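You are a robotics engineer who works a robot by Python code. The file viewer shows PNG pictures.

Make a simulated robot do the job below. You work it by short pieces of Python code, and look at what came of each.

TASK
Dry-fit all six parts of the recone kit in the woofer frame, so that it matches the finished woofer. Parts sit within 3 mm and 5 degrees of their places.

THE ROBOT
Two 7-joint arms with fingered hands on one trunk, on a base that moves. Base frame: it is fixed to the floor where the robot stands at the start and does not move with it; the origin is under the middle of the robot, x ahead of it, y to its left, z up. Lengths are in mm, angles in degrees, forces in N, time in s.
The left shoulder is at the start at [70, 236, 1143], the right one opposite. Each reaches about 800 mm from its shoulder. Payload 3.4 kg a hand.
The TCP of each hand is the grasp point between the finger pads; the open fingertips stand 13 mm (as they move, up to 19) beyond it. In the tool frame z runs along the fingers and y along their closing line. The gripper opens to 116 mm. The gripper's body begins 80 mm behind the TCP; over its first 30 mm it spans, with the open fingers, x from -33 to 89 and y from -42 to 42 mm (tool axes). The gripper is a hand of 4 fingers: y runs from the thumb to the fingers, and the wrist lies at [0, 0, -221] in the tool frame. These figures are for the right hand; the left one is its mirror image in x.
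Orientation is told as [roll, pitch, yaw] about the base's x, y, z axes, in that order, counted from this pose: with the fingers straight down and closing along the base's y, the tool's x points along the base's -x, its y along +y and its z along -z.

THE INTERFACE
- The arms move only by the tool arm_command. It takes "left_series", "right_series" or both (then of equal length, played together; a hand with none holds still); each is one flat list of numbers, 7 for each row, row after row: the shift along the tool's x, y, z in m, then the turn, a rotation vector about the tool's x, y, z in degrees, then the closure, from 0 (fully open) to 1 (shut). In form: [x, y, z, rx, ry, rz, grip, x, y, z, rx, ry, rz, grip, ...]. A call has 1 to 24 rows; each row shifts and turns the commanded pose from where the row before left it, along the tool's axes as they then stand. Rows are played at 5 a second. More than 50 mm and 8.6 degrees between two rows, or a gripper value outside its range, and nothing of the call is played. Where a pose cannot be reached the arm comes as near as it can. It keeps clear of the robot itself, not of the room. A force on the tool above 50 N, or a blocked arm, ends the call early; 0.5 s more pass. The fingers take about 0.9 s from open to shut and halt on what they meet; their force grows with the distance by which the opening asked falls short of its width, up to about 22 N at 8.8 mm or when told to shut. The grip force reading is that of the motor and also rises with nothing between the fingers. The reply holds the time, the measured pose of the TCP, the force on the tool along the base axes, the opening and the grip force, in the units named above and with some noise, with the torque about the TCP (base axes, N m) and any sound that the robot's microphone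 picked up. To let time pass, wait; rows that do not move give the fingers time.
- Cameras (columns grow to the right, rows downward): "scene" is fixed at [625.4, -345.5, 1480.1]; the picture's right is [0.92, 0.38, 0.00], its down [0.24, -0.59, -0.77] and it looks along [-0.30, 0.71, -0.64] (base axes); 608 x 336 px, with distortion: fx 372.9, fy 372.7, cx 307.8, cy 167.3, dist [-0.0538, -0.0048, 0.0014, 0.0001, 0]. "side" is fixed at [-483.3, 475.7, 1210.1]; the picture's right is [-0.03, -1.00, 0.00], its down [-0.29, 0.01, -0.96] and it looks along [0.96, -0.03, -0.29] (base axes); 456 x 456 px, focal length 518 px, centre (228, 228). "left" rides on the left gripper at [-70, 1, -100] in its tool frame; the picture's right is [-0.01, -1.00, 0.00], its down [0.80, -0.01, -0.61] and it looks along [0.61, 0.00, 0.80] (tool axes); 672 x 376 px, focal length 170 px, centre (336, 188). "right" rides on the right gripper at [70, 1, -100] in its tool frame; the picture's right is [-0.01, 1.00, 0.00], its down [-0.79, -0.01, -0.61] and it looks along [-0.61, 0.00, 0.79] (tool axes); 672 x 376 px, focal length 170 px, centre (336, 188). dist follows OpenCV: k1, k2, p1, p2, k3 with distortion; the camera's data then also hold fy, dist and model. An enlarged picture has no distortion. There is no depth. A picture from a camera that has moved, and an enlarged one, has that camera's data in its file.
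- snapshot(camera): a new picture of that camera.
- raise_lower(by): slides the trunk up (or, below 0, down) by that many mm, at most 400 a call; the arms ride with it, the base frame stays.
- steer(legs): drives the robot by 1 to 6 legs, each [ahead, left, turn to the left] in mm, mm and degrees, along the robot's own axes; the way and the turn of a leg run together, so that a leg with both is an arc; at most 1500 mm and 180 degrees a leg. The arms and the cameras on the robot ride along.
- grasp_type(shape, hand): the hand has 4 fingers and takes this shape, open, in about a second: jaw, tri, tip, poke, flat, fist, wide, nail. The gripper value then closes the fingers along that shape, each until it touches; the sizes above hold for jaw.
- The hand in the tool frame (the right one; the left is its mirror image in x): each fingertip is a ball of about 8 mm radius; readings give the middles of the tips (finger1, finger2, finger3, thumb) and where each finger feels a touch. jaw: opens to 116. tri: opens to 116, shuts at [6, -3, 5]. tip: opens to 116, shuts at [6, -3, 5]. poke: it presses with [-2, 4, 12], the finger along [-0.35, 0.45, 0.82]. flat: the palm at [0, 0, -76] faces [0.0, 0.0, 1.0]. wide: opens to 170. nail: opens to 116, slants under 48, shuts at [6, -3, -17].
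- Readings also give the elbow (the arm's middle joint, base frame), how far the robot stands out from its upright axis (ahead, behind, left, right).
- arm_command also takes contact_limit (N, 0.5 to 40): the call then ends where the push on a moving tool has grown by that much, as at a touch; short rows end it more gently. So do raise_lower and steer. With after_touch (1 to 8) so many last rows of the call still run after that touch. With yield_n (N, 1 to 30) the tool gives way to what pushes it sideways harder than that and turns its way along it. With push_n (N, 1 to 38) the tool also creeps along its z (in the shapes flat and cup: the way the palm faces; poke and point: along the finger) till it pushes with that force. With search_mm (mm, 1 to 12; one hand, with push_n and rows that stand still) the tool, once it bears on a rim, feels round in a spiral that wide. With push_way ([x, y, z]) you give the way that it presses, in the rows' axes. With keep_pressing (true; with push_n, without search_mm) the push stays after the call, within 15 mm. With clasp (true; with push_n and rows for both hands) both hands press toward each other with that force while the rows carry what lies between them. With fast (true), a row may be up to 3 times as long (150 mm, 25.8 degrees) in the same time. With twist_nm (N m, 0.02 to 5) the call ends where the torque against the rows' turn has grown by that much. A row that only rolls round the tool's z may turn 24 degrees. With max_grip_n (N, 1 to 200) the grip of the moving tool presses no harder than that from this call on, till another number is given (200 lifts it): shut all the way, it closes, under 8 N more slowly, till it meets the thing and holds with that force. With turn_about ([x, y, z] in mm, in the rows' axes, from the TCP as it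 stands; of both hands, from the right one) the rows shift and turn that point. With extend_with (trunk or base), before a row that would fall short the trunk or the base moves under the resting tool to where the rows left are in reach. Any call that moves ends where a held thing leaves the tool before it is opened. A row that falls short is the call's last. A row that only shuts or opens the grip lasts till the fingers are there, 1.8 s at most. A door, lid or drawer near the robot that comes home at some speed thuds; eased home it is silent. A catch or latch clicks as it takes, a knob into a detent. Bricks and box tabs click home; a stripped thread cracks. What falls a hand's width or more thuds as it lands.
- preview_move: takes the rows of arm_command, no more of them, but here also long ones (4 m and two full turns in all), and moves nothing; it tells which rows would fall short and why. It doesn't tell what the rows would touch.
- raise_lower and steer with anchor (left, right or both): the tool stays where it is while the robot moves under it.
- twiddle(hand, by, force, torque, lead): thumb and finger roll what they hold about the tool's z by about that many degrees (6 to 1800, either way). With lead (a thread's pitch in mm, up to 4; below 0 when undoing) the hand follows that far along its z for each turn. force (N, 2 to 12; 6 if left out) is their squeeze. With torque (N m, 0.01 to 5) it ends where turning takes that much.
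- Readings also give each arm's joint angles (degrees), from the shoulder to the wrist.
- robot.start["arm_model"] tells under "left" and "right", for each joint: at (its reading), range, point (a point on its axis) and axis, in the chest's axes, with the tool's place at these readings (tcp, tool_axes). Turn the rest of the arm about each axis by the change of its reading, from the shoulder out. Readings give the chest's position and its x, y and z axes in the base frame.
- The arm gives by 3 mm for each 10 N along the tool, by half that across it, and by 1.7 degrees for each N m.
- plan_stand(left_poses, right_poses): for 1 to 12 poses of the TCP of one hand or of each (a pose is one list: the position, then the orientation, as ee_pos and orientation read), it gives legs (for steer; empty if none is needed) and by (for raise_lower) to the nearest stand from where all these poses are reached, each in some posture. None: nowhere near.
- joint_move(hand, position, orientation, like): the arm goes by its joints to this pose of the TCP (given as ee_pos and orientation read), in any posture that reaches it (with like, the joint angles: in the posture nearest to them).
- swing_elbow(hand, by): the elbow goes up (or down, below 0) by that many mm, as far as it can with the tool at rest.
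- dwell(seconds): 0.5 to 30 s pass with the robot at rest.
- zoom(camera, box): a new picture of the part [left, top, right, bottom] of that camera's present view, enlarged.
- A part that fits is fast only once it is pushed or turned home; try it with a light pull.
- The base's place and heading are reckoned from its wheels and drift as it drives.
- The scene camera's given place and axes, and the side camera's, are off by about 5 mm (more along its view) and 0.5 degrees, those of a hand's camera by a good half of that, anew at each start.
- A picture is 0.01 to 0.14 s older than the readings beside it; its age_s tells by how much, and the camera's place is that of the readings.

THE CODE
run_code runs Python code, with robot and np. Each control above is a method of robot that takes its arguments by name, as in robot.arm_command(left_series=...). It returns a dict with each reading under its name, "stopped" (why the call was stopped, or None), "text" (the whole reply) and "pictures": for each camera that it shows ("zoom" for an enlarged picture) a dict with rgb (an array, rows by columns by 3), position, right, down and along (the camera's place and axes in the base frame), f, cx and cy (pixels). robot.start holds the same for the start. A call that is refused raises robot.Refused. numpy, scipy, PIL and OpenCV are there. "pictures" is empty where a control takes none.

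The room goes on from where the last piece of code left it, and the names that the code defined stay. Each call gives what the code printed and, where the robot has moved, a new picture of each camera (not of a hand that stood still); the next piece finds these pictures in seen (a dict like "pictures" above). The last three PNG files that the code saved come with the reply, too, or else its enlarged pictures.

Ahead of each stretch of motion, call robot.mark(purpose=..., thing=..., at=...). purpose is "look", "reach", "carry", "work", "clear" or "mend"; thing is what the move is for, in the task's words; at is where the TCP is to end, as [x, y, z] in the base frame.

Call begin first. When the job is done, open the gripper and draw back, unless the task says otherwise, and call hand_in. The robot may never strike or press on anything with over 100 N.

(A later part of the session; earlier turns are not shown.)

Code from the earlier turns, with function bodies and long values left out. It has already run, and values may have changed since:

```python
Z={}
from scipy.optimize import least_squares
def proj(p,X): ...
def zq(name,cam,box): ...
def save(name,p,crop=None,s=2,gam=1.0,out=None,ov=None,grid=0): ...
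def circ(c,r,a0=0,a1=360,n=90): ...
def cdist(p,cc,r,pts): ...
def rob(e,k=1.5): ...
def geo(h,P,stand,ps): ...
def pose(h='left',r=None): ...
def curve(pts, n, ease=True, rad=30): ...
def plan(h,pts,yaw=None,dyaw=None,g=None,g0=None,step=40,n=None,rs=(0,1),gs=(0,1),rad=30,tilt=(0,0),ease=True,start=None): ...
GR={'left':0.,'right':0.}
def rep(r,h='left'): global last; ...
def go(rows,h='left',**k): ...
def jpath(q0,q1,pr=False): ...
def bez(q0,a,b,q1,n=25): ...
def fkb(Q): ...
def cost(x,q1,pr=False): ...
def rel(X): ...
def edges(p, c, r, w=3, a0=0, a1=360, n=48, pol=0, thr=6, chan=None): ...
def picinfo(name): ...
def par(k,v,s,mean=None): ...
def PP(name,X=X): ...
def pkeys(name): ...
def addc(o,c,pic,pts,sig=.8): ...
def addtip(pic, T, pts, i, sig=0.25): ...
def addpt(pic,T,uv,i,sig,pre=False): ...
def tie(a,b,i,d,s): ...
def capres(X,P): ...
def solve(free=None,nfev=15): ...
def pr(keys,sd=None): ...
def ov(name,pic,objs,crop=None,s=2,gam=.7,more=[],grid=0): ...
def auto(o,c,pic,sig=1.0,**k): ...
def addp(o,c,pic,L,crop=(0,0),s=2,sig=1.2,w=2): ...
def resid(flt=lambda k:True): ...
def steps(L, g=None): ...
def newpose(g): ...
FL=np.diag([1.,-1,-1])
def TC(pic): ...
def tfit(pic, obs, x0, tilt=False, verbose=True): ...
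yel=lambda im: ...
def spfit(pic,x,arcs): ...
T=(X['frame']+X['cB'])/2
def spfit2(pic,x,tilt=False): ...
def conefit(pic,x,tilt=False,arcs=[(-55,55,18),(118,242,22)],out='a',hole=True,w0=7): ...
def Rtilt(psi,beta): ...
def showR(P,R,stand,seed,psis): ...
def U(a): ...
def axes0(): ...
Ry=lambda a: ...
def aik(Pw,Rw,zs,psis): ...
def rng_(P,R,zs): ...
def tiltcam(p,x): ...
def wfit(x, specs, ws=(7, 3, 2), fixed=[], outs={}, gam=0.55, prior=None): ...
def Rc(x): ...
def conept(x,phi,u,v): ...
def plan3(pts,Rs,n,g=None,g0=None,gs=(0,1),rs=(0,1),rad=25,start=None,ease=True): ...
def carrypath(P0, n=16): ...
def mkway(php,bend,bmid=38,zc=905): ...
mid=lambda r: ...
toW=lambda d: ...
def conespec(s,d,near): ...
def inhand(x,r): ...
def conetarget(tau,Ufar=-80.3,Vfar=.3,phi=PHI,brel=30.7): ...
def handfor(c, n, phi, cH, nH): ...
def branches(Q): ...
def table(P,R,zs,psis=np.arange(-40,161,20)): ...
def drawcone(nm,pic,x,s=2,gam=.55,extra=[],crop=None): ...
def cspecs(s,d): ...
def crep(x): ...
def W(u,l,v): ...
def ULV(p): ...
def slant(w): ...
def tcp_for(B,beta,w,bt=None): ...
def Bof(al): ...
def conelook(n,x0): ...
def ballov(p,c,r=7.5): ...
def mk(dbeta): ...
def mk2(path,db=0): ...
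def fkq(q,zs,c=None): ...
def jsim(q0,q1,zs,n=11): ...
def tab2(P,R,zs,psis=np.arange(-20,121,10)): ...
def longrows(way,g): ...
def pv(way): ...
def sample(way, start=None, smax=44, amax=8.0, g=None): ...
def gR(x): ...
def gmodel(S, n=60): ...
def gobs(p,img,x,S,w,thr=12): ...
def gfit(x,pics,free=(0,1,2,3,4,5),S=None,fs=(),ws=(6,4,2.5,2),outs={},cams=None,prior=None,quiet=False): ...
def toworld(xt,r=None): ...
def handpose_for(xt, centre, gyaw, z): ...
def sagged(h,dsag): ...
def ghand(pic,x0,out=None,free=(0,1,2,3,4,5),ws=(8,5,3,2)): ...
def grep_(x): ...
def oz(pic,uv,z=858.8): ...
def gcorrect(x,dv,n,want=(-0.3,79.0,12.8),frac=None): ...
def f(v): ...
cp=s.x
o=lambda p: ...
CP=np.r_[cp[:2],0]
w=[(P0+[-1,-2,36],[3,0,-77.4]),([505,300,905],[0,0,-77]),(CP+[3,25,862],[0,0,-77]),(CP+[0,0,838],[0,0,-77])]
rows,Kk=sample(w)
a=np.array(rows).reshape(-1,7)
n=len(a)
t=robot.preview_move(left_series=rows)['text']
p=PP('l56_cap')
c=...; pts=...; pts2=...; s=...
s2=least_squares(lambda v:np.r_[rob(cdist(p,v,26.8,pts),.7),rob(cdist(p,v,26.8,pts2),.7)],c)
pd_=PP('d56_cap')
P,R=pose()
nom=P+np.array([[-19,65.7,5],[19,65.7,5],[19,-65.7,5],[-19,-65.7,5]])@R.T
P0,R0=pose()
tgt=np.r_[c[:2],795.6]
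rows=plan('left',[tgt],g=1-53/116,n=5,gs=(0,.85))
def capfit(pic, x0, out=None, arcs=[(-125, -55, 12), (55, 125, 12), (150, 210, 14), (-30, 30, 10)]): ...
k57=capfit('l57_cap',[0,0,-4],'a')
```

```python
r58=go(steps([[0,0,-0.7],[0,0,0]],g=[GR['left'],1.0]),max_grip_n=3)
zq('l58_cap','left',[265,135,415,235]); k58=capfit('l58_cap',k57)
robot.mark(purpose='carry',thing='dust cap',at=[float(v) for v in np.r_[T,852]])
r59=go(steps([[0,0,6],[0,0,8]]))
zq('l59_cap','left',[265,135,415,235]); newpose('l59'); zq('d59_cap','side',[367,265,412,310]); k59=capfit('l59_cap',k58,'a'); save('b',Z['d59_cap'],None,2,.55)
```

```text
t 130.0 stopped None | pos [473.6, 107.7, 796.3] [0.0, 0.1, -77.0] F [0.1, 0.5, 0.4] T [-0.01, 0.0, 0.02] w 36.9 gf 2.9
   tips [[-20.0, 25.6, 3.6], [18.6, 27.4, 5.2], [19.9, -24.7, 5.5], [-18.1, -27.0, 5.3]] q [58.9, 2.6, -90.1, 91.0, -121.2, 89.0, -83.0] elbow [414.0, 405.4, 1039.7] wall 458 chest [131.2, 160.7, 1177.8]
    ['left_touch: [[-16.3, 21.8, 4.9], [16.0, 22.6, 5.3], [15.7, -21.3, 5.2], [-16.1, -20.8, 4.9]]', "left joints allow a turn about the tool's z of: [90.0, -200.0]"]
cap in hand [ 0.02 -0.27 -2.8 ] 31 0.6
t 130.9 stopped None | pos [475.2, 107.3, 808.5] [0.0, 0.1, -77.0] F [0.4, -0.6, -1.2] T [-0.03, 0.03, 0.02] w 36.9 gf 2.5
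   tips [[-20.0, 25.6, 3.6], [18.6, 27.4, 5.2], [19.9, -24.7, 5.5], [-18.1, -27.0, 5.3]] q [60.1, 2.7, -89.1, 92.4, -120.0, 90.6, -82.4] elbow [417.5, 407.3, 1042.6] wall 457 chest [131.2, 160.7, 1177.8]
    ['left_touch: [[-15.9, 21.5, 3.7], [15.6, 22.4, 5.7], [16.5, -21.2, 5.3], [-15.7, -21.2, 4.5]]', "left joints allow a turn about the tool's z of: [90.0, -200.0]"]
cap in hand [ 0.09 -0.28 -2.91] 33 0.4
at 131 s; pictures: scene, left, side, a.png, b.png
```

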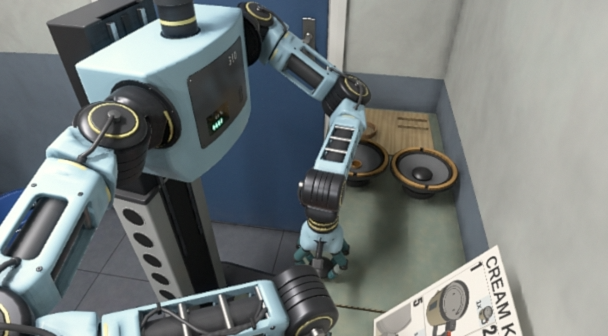

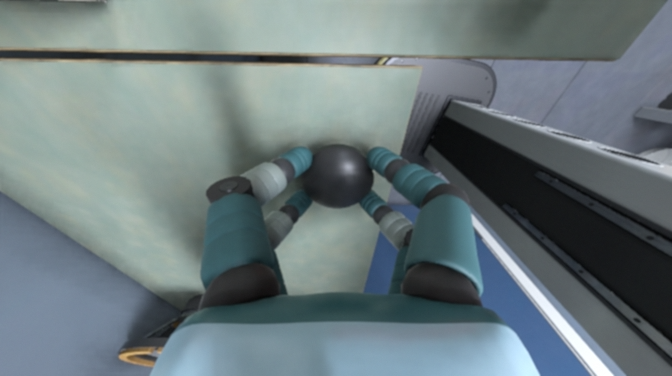

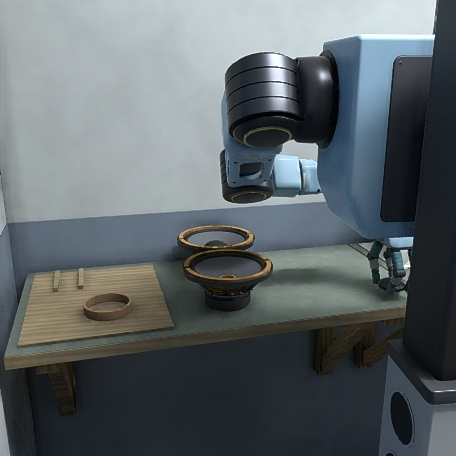

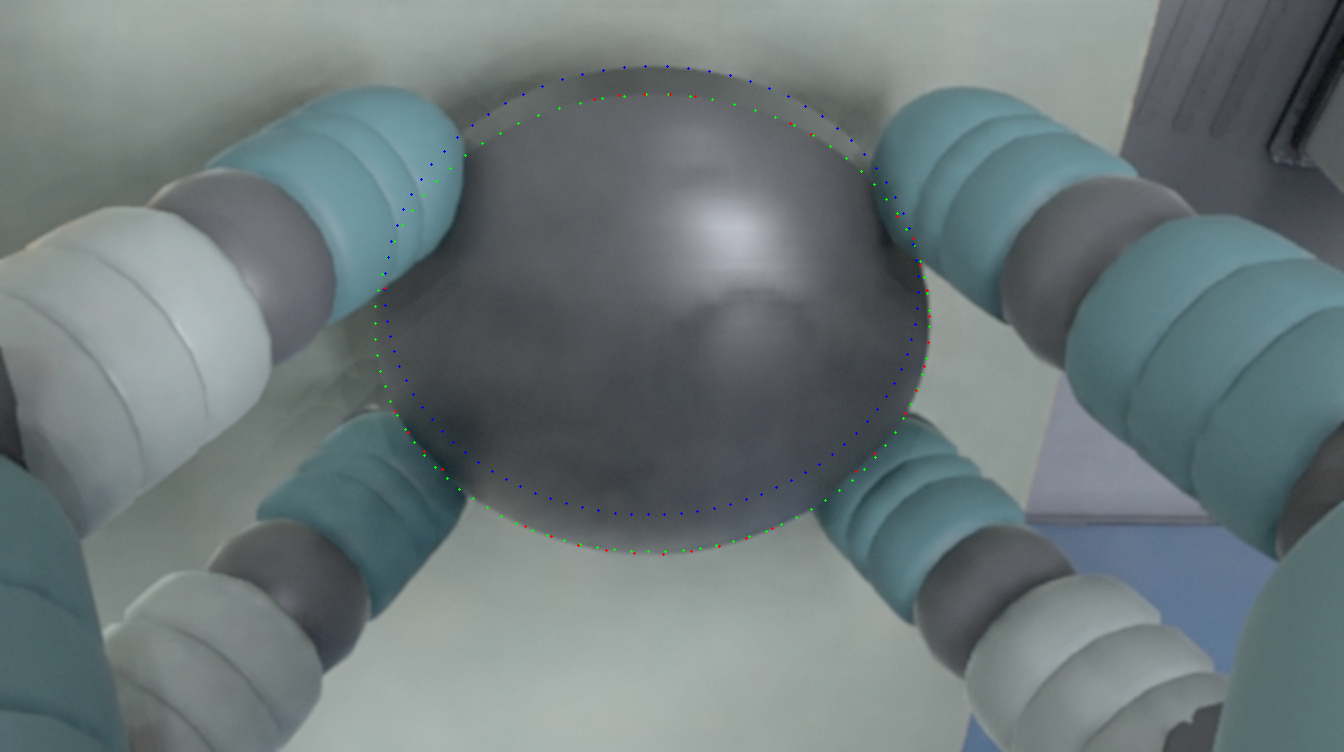

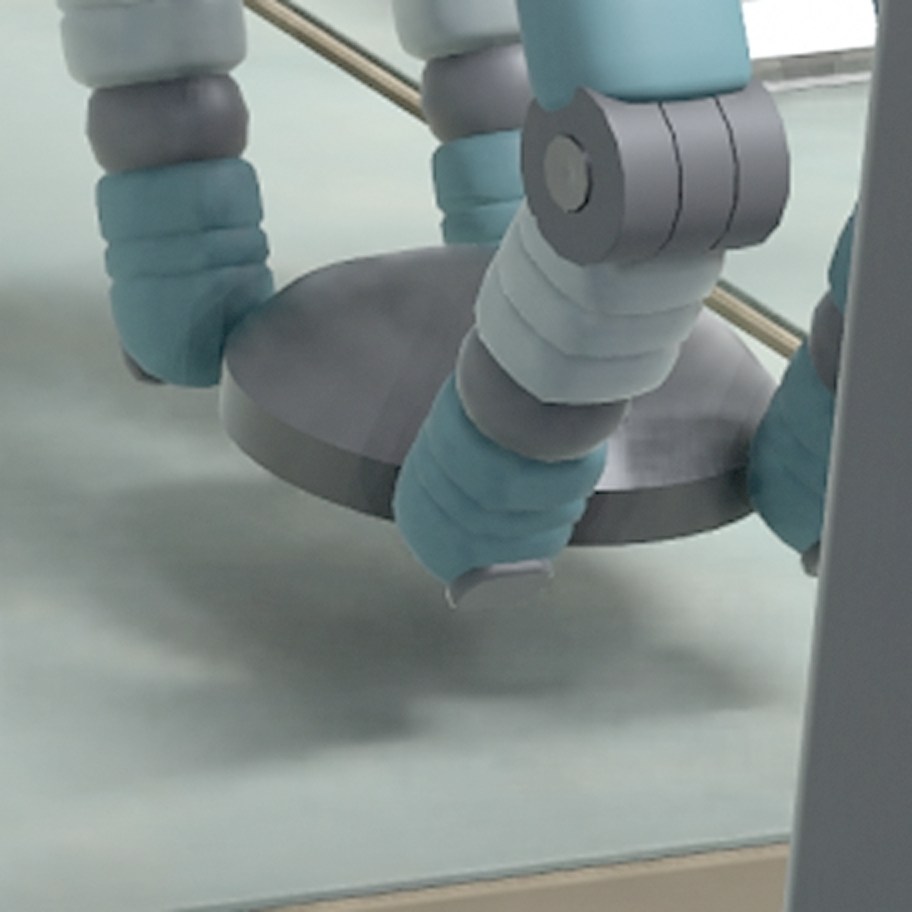

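```python
def coilfit(sp,dp,c0,out=None):
    c=np.array(c0,float); ps,pd=PP(sp),PP(dp)
    for w_ in (4,2.5):
        a=edges(ps,c,15.0,w=w_,a0=25,a1=200,n=30,pol=-1,thr=8,chan=lambda im:im[...,0]-im[...,2])
        b=edges(pd,c,15.0,w=w_,a0=-85,a1=80,n=30,pol=-1,thr=8,chan=lambda im:im[...,0]-im[...,2])
        s=least_squares(lambda v:np.r_[rob(cdist(ps,v,15.0,a),.5),rob(cdist(pd,v,15.0,b),.5)],c); c=s.x
    print('coil top',c.round(2),ULV(c).round(2),len(a),len(b),np.std(s.fun).round(2)); return c
cc=coilfit('s45_f','d45_f',np.r_[T,833.2]); cc2=coilfit('s54_g','d56_f',np.r_[T,833.2]); cc=(cc+cc2)/2
P0,R0=pose(); off=R0@FL@k59; Pn=np.r_[cc[:2]-off[:2],872]
w=[(P0+[-2,40,80],[0,0,-77]),([457,380,900],[0,0,-77]),(Pn+[0,-6,20],[0,0,-77]),(Pn,[0,0,-77])]
rows,Kk=sample(w,smax=42); print(Kk[:,:3].round(0).tolist())
t=robot.preview_move(left_series=rows)['text']; print(t[:200])
if t.startswith('every'):
    r60=go(rows)
    zq('l60_cap','left',[265,110,415,235]); zq('l60_f','left',[170,20,510,260]); newpose('l60'); zq('d60_cap','side',[205,243,250,288]); zq('s60_cap','scene',[338,138,378,172])
    k60=capfit('l60_cap',k59,'a'); save('b',Z['d60_cap'],None,2,.5); save('c',Z['s60_cap'],None,2,.5)
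```

```text
coil top [452.89 439.6  833.3 ] [ -0.5   -0.18 -20.9 ] 30 30 0.19
coil top [452.84 439.57 833.28] [ -0.51  -0.23 -20.92] 30 30 0.2
[[475.0, 116.0, 826.0], [474.0, 135.0, 859.0], [472.0, 167.0, 878.0], [469.0, 204.0, 888.0], [467.0, 242.0, 893.0], [464.0, 280.0, 895.0], [461.0, 318.0, 897.0], [459.0, 356.0, 898.0], [456.0, 394.0, 897.0], [453.0, 431.0, 889.0], [453.0, 439.0, 872.0]]
every row is in reach
left fingertips at the last pose, as now bent (base frame): [[480.0, 426.0, 868.0], [473.0, 464.0, 867.0], [422.0, 452.0, 867.0], [429.0, 414.0, 867.0]]
t 133.6 stopped None | pos [449.3, 438.7, 871.7] [-0.1, -0.1, -77.0] F [-0.1, -0.2, 0.4] T [0.02, -0.01, 0.01] w 36.7 gf 3.2
   tips [[-20.0, 25.6, 3.6], [18.6, 27.4, 5.2], [19.9, -24.7, 5.5], [-18.1, -27.0, 5.3]] q [56.8, 74.3, -72.9, 133.2, -106.5, 84.9, -113.4] elbow [245.6, 666.1, 1130.0] wall 166 chest [131.1, 162.1, 1177.3]
    ['left_touch: [[-16.1, 21.8, 3.9], [16.6, 21.5, 4.2], [16.0, -21.1, 4.8], [-16.1, -21.3, 4.3]]', "left joints allow a turn about the tool's z of: [60.0, -280.0]"]
cap in hand [ 0.05 -0.3  -3.43] 40 0.4
at 134 s; pictures: scene, left, side, a.png, b.png, c.png
```

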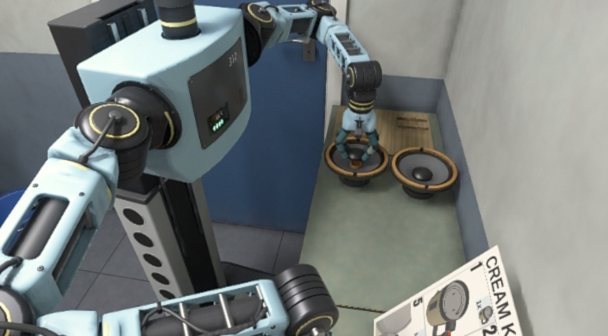

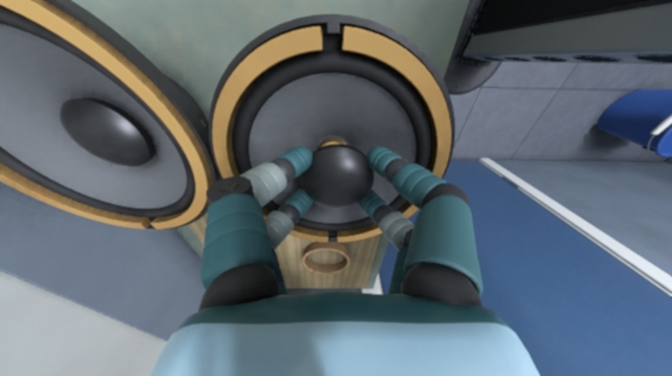

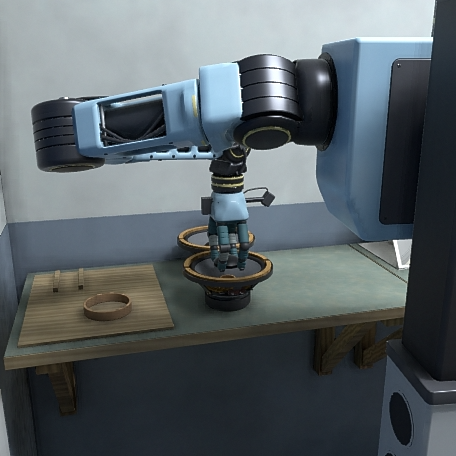

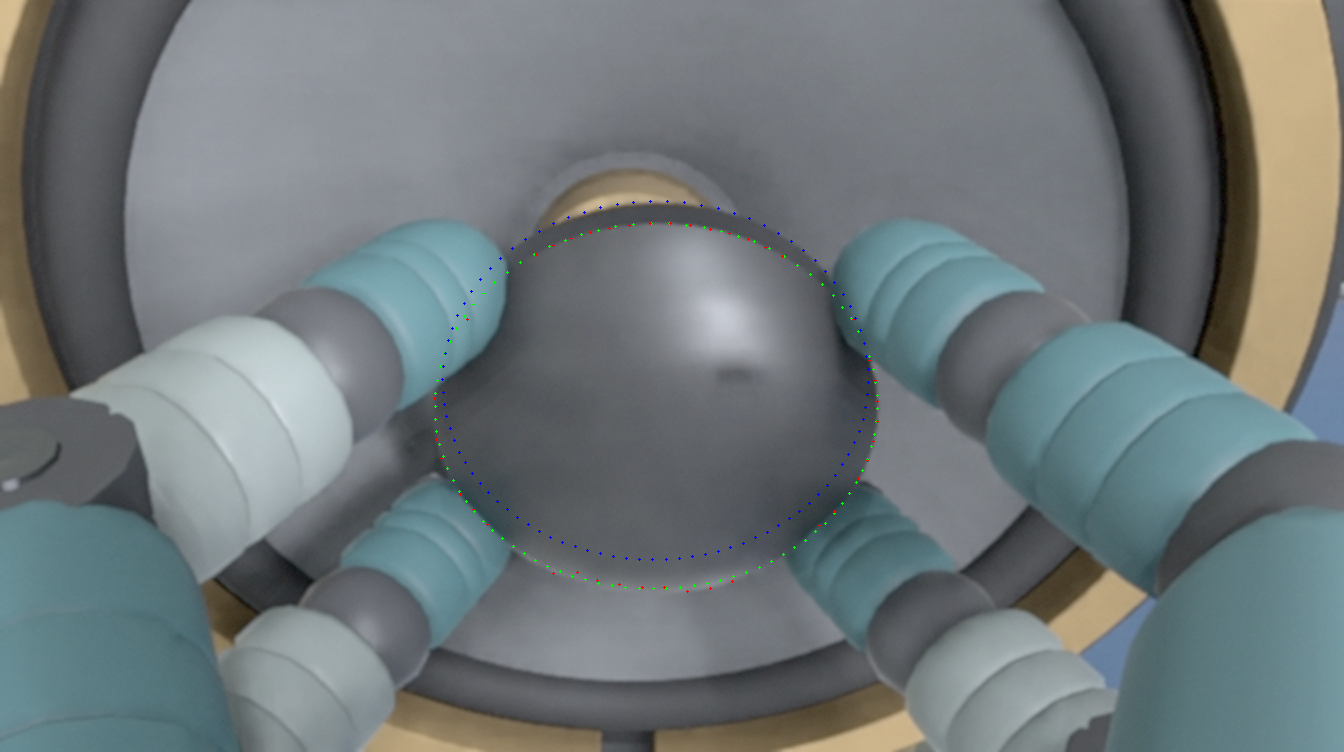

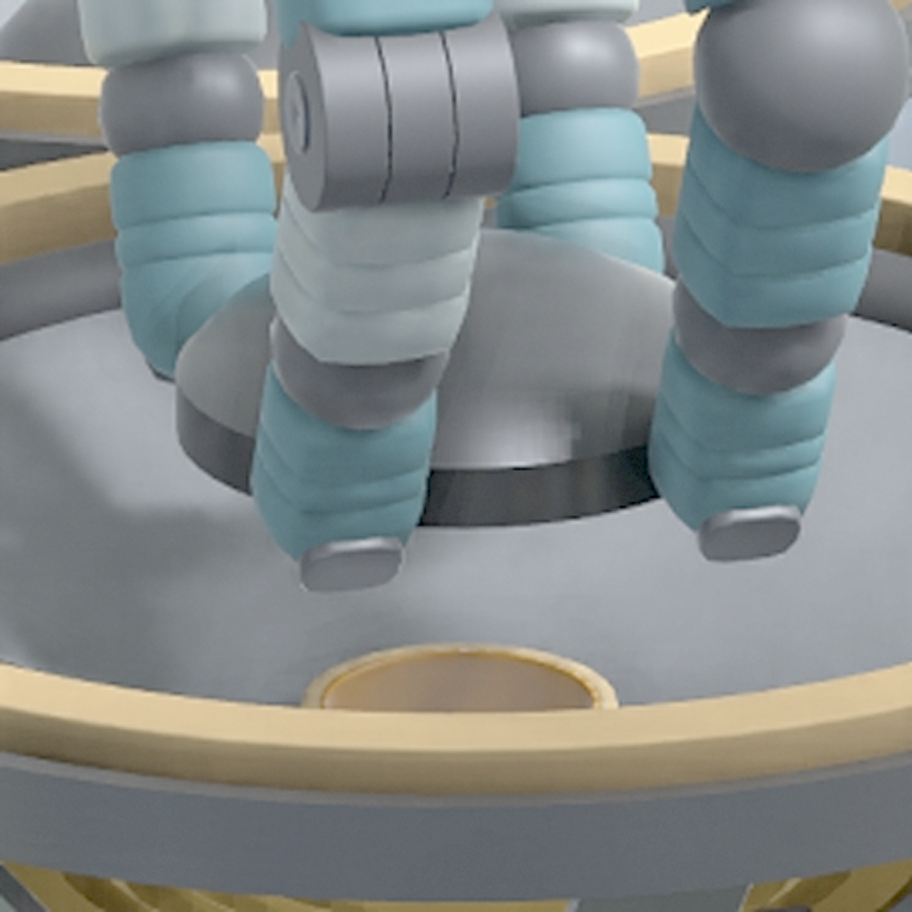

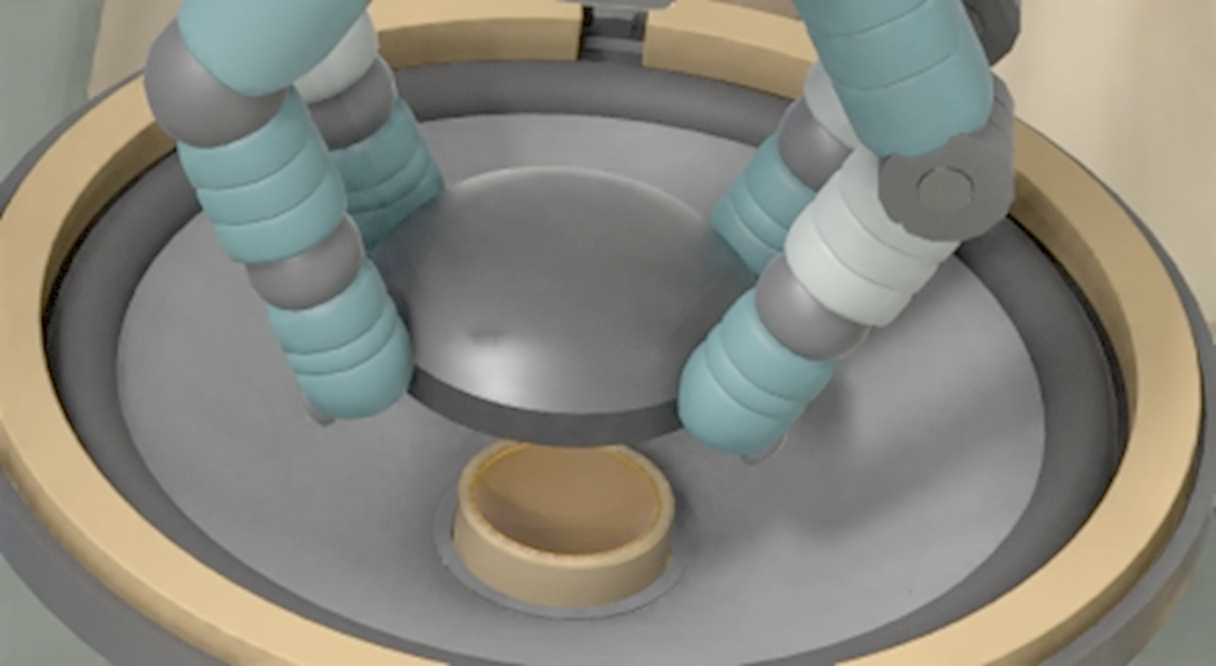

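```python
def capworld(sp,dp,c0,outs=True):
    c=np.array(c0,float); ps,pd=PP(sp),PP(dp)
    for w_ in (7,4,3):
        O=[(ps,0,np.concatenate([edges(ps,c,26.8,w=w_,a0=-112,a1=-42,n=16,pol=-1,thr=4)])),
           (ps,-6,edges(ps,c-[0,0,6],26.8,w=w_,a0=-112,a1=-42,n=16,pol=1,thr=4)),
           (pd,0,np.concatenate([edges(pd,c,26.8,w=w_,a0=a,a1=b,n=n,pol=-1,thr=4) for a,b,n in [(100,130,7),(178,216,12)]])),
           (pd,-6,np.concatenate([edges(pd,c-[0,0,6],26.8,w=w_,a0=a,a1=b,n=n,pol=1,thr=4) for a,b,n in [(95,130,8),(178,216,12)]]))]
        s=least_squares(lambda v:np.concatenate([rob(cdist(p,v+[0,0,dz],26.8,q),.5) for p,dz,q in O if len(q)]),c); c=s.x
    print('cap rim (fixed)',c.round(2),'rel. coil U,L',(ULV(c)-ULV(cc)).round(2),[len(o[2]) for o in O],np.std(s.fun).round(2))
    if outs:
        for nm,pic,p in(('b',dp,pd),('c',sp,ps)):
            save(nm,Z[pic],None,2,.5,ov=[(proj(p,circ(c+[0,0,dz],26.8))-.5,(0,255,0)) for dz in(0,-6)]+[(o[2]-.5,(255,0,0)) for o in O if o[0] is p])
    return c
def caphand(pic,k,out='a'):
    P,R=pose(); cw=P+R@FL@k; p=PP(pic); c=np.r_[cc[:2],854.5]
    for w_ in (9,5,3):
        q=edges(p,c,63.7,w=w_,a0=-165,a1=10,n=50,pol=-1,thr=6); q2=edges(p,c,63.7,w=w_,a0=85,a1=120,n=12,pol=-1,thr=6); q=np.r_[q,q2]
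        s=least_squares(lambda v:rob(cdist(p,v,63.7,q),.5),c); c=s.x
    print('cone centre (hand cam)',c.round(2),'cap',cw.round(2),'cap rel. cone U,L,V',(ULV(cw)-ULV(c)).round(2),len(q),np.std(s.fun).round(2))
    if out: save(out,Z[pic],None,2,.6,ov=[(proj(p,circ(c,63.7))-.5,(0,255,0)),(q-.5,(255,0,0)),(proj(p,circ(c-[0,0,27.5],17.7))-.5,(0,255,0))])
    return cw,c
cw,cn=caphand('l60_f',k60); c60=capworld('s60_cap','d60_cap',cw)
```

```text
cone centre (hand cam) [453.35 437.67 853.03] cap [449.58 438.81 868.26] cap rel. cone U,L,V [ 1.96 -3.42 15.23] 61 0.17
cap rim (fixed) [449.27 439.58 868.6 ] rel. coil U,L [ 0.8  -3.5  35.31] [16, 15, 19, 20] 0.23
at 134 s; pictures: a.png, b.png, c.png
```

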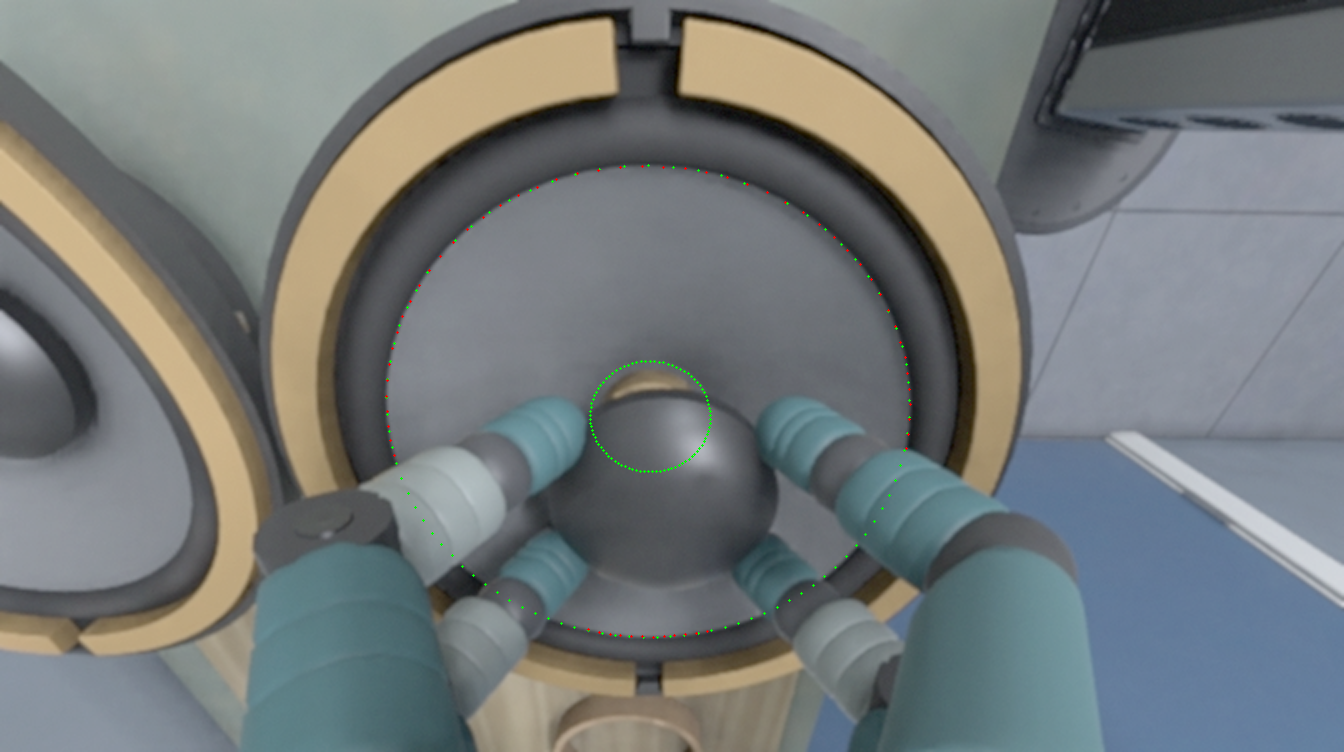

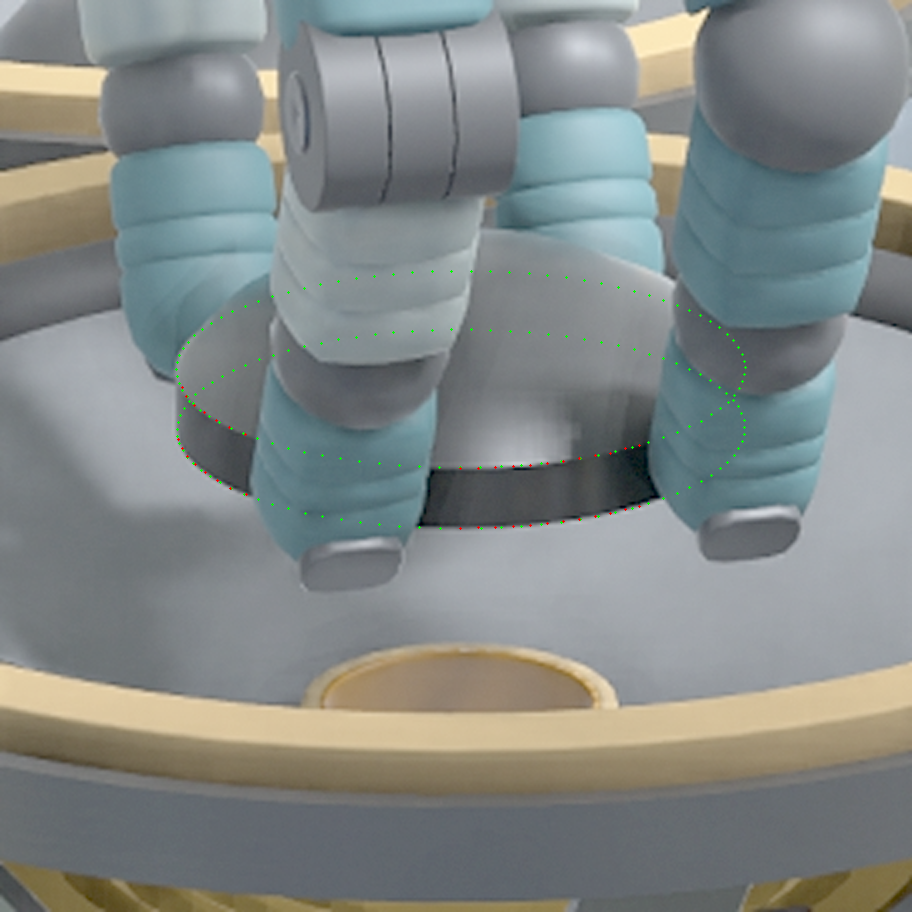

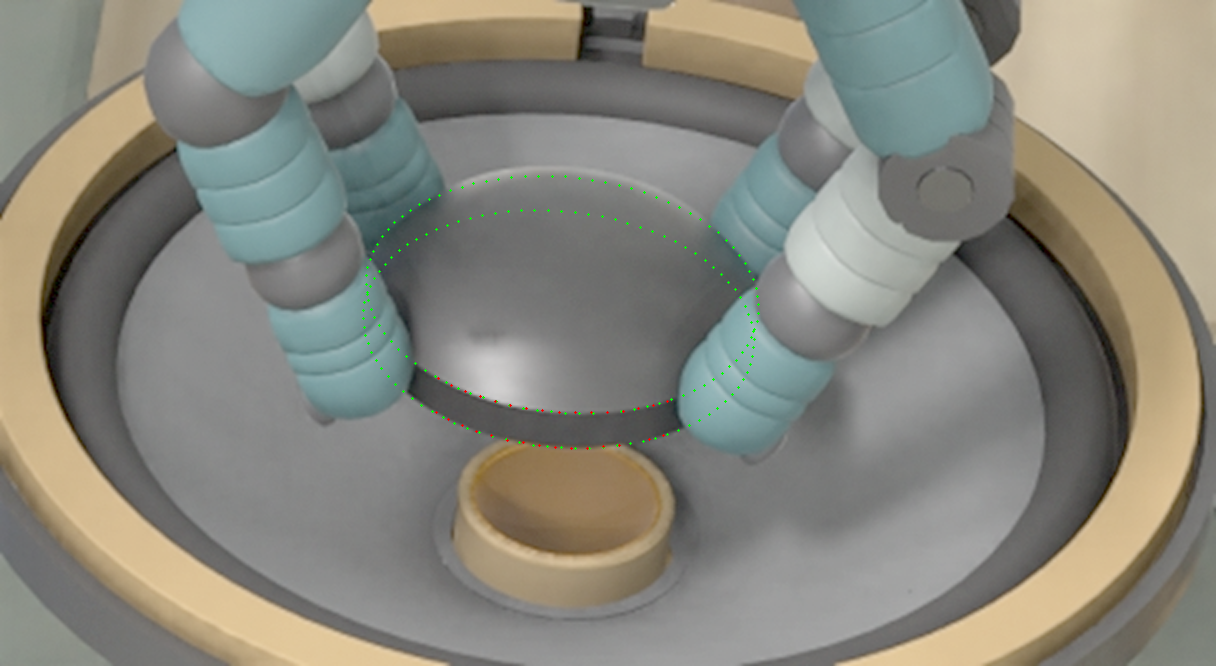

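```python
r61=go(steps([list(W(-.6,2.2,-4)),list(W(-.4,1.25,-5.5)),list(W(0,0,-4))]))
def caplook(n,k,c0):
    zq(f'l{n}_cap','left',[265,110,415,235]); zq(f'l{n}_f','left',[150,10,530,270]); newpose(f'l{n}'); zq(f'd{n}_cap','side',[205,243,250,288]); zq(f's{n}_cap','scene',[338,138,378,172])
    k=capfit(f'l{n}_cap',k); caphand(f'l{n}_f',k); return k,capworld(f's{n}_cap',f'd{n}_cap',c0)
k61,c61=caplook(61,k60,c60+W(-1,3.45,-13.5))
```

```text
t 135.3 stopped None | pos [454.1, 439.7, 859.2] [-0.2, -0.2, -76.9] F [0.6, 0.3, -0.2] T [-0.03, 0.02, 0.0] w 36.7 gf 3.5
   tips [[-20.0, 25.6, 3.6], [18.6, 27.4, 5.2], [19.9, -24.7, 5.5], [-18.1, -27.0, 5.3]] q [55.5, 72.9, -73.9, 131.2, -108.5, 83.6, -113.8] elbow [249.8, 664.8, 1121.1] wall 169 chest [130.9, 162.2, 1177.3]
    ['left_touch: [[-16.2, 21.0, 5.2], [16.4, 21.9, 4.5], [16.7, -20.9, 5.0], [-15.6, -21.1, 5.1]]', "left joints allow a turn about the tool's z of: [60.0, -290.0]"]
cap in hand [-0.17 -0.39 -2.88] 40 0.38
cone centre (hand cam) [453.66 439.23 854.58] cap [454.51 439.61 856.32] cap rel. cone U,L,V [0.18 0.91 1.74] 59 0.22
cap rim (fixed) [453.88 439.49 854.74] rel. coil U,L [-0.32  0.97 21.45] [16, 13, 16, 14] 0.36
at 135 s; pictures: scene, left, side, a.png, b.png, c.png
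```

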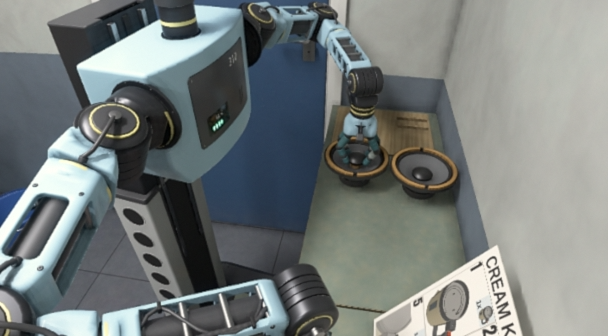

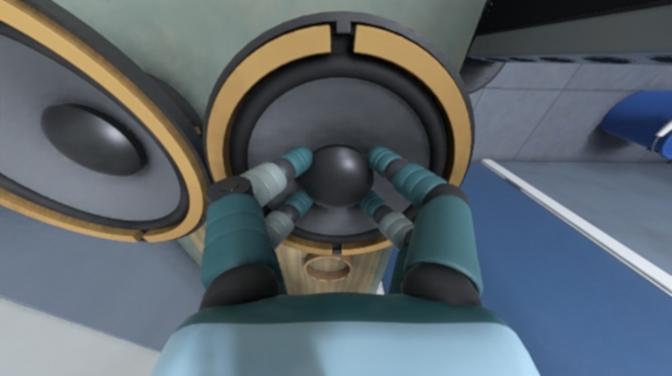

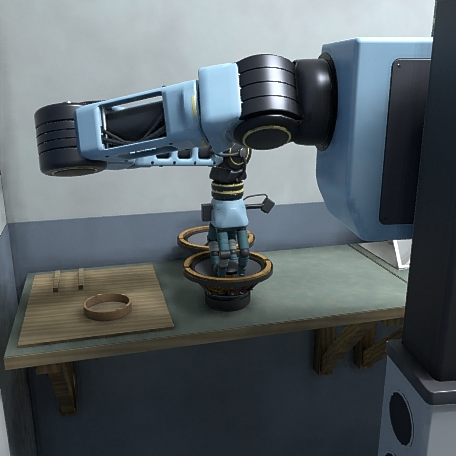

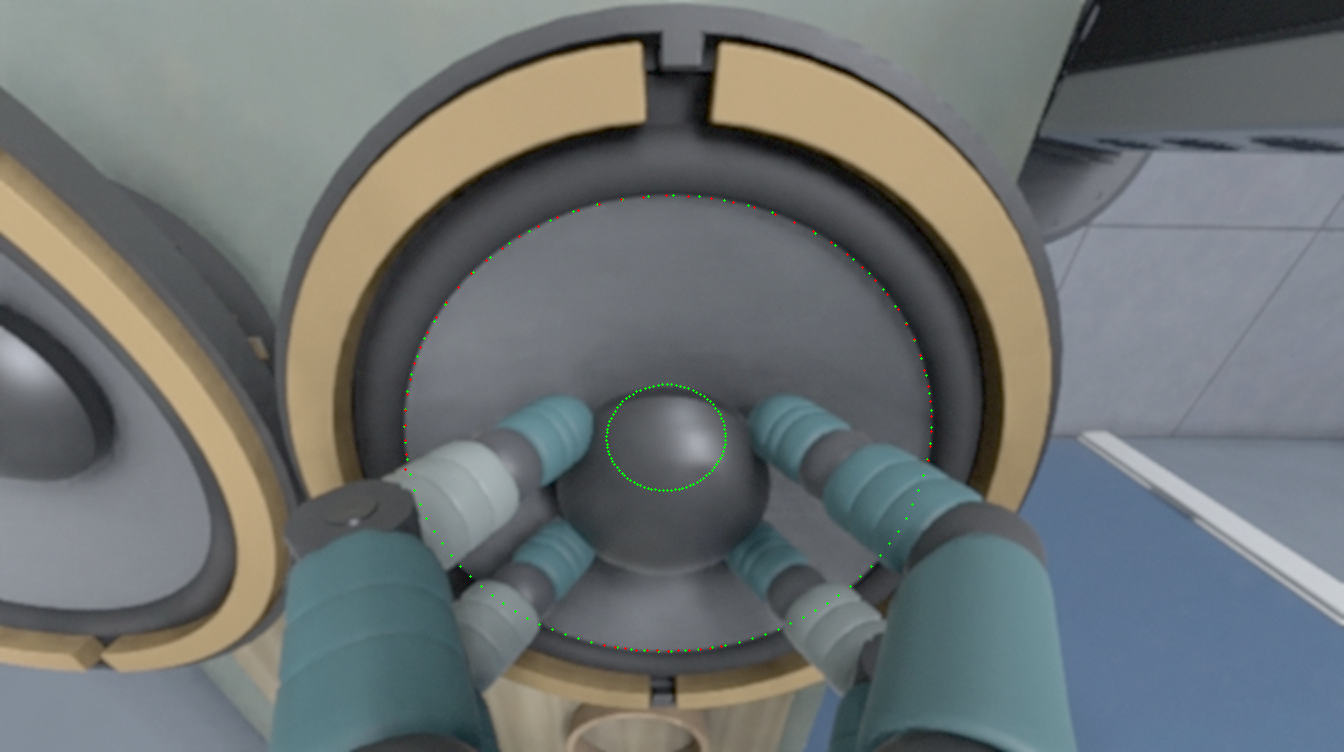

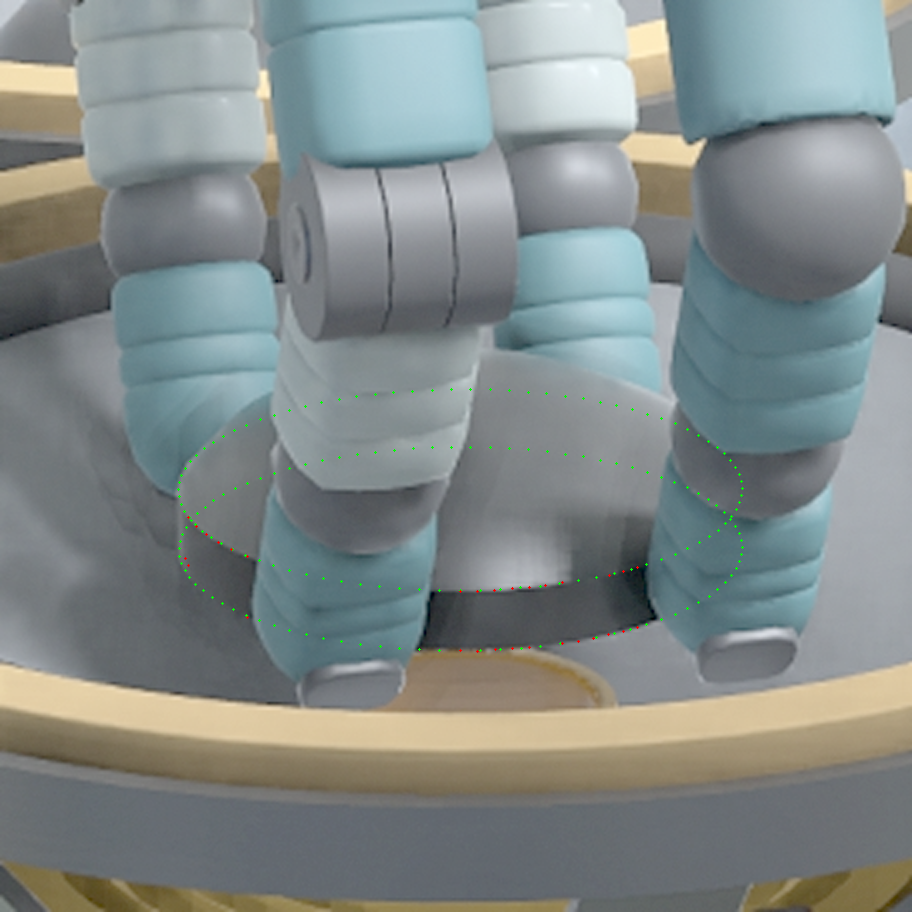

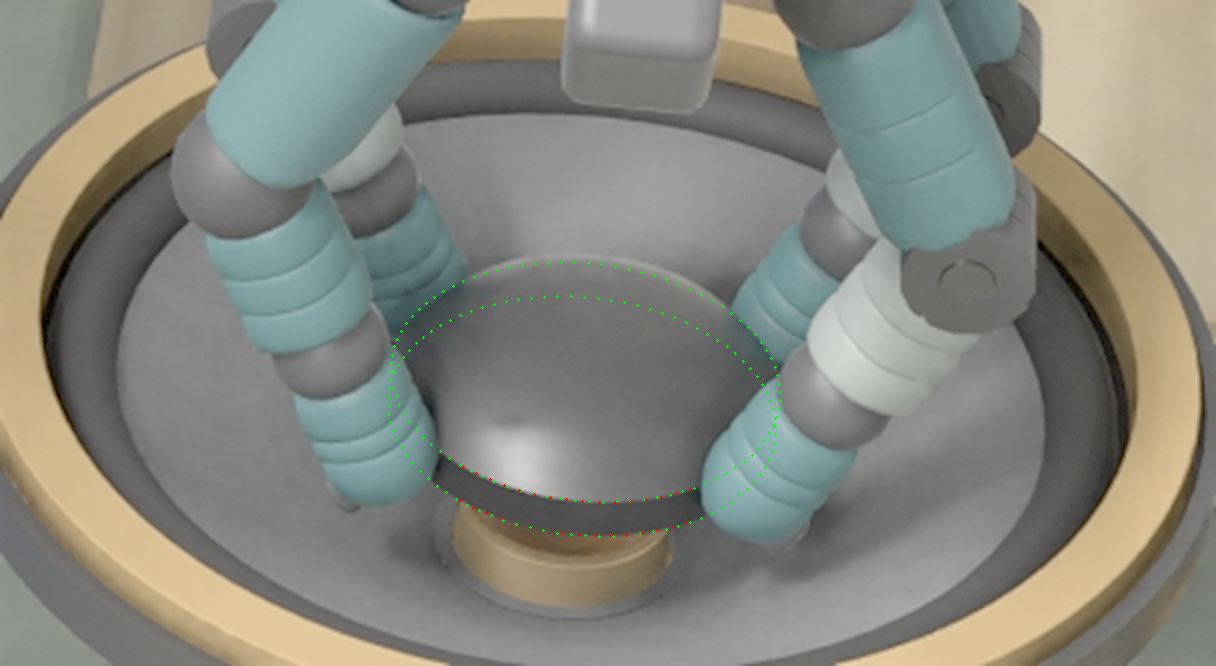

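```python
r62=go(steps([list(W(.15,-.85,-1.6)),list(W(0,0,-1.2))]),contact_limit=2)
k62,c62=caplook(62,k61,c61+W(.15,-.85,-2.8))
```

```text
t 136.1 stopped None | pos [453.6, 438.1, 856.2] [-0.1, -0.2, -76.9] F [0.3, -0.3, -0.9] T [-0.03, -0.06, 0.0] w 36.7 gf 3.2
   tips [[-20.0, 25.6, 3.6], [18.6, 27.4, 5.2], [19.9, -24.7, 5.5], [-18.1, -27.0, 5.3]] q [55.2, 72.8, -74.1, 131.1, -108.9, 83.3, -113.7] elbow [251.0, 665.0, 1120.0] wall 169 chest [130.9, 162.2, 1177.3]
    ['left_touch: [[-16.0, 20.5, 3.8], [16.3, 22.1, 5.3], [16.7, -20.8, 5.2], [-16.2, -20.5, 4.8]]', "left joints allow a turn about the tool's z of: [60.0, -290.0]"]
cap in hand [-0.22 -0.41 -2.79] 39 0.38
cone centre (hand cam) [453.23 437.61 854.51] cap [454.04 437.97 853.41] cap rel. cone U,L,V [ 0.16  0.88 -1.1 ] 59 0.25
cap rim (fixed) [453.23 439.23 852.15] rel. coil U,L [-0.43  0.28 18.85] [16, 15, 16, 12] 0.4
at 136 s; pictures: scene, side, a.png, b.png, c.png
```

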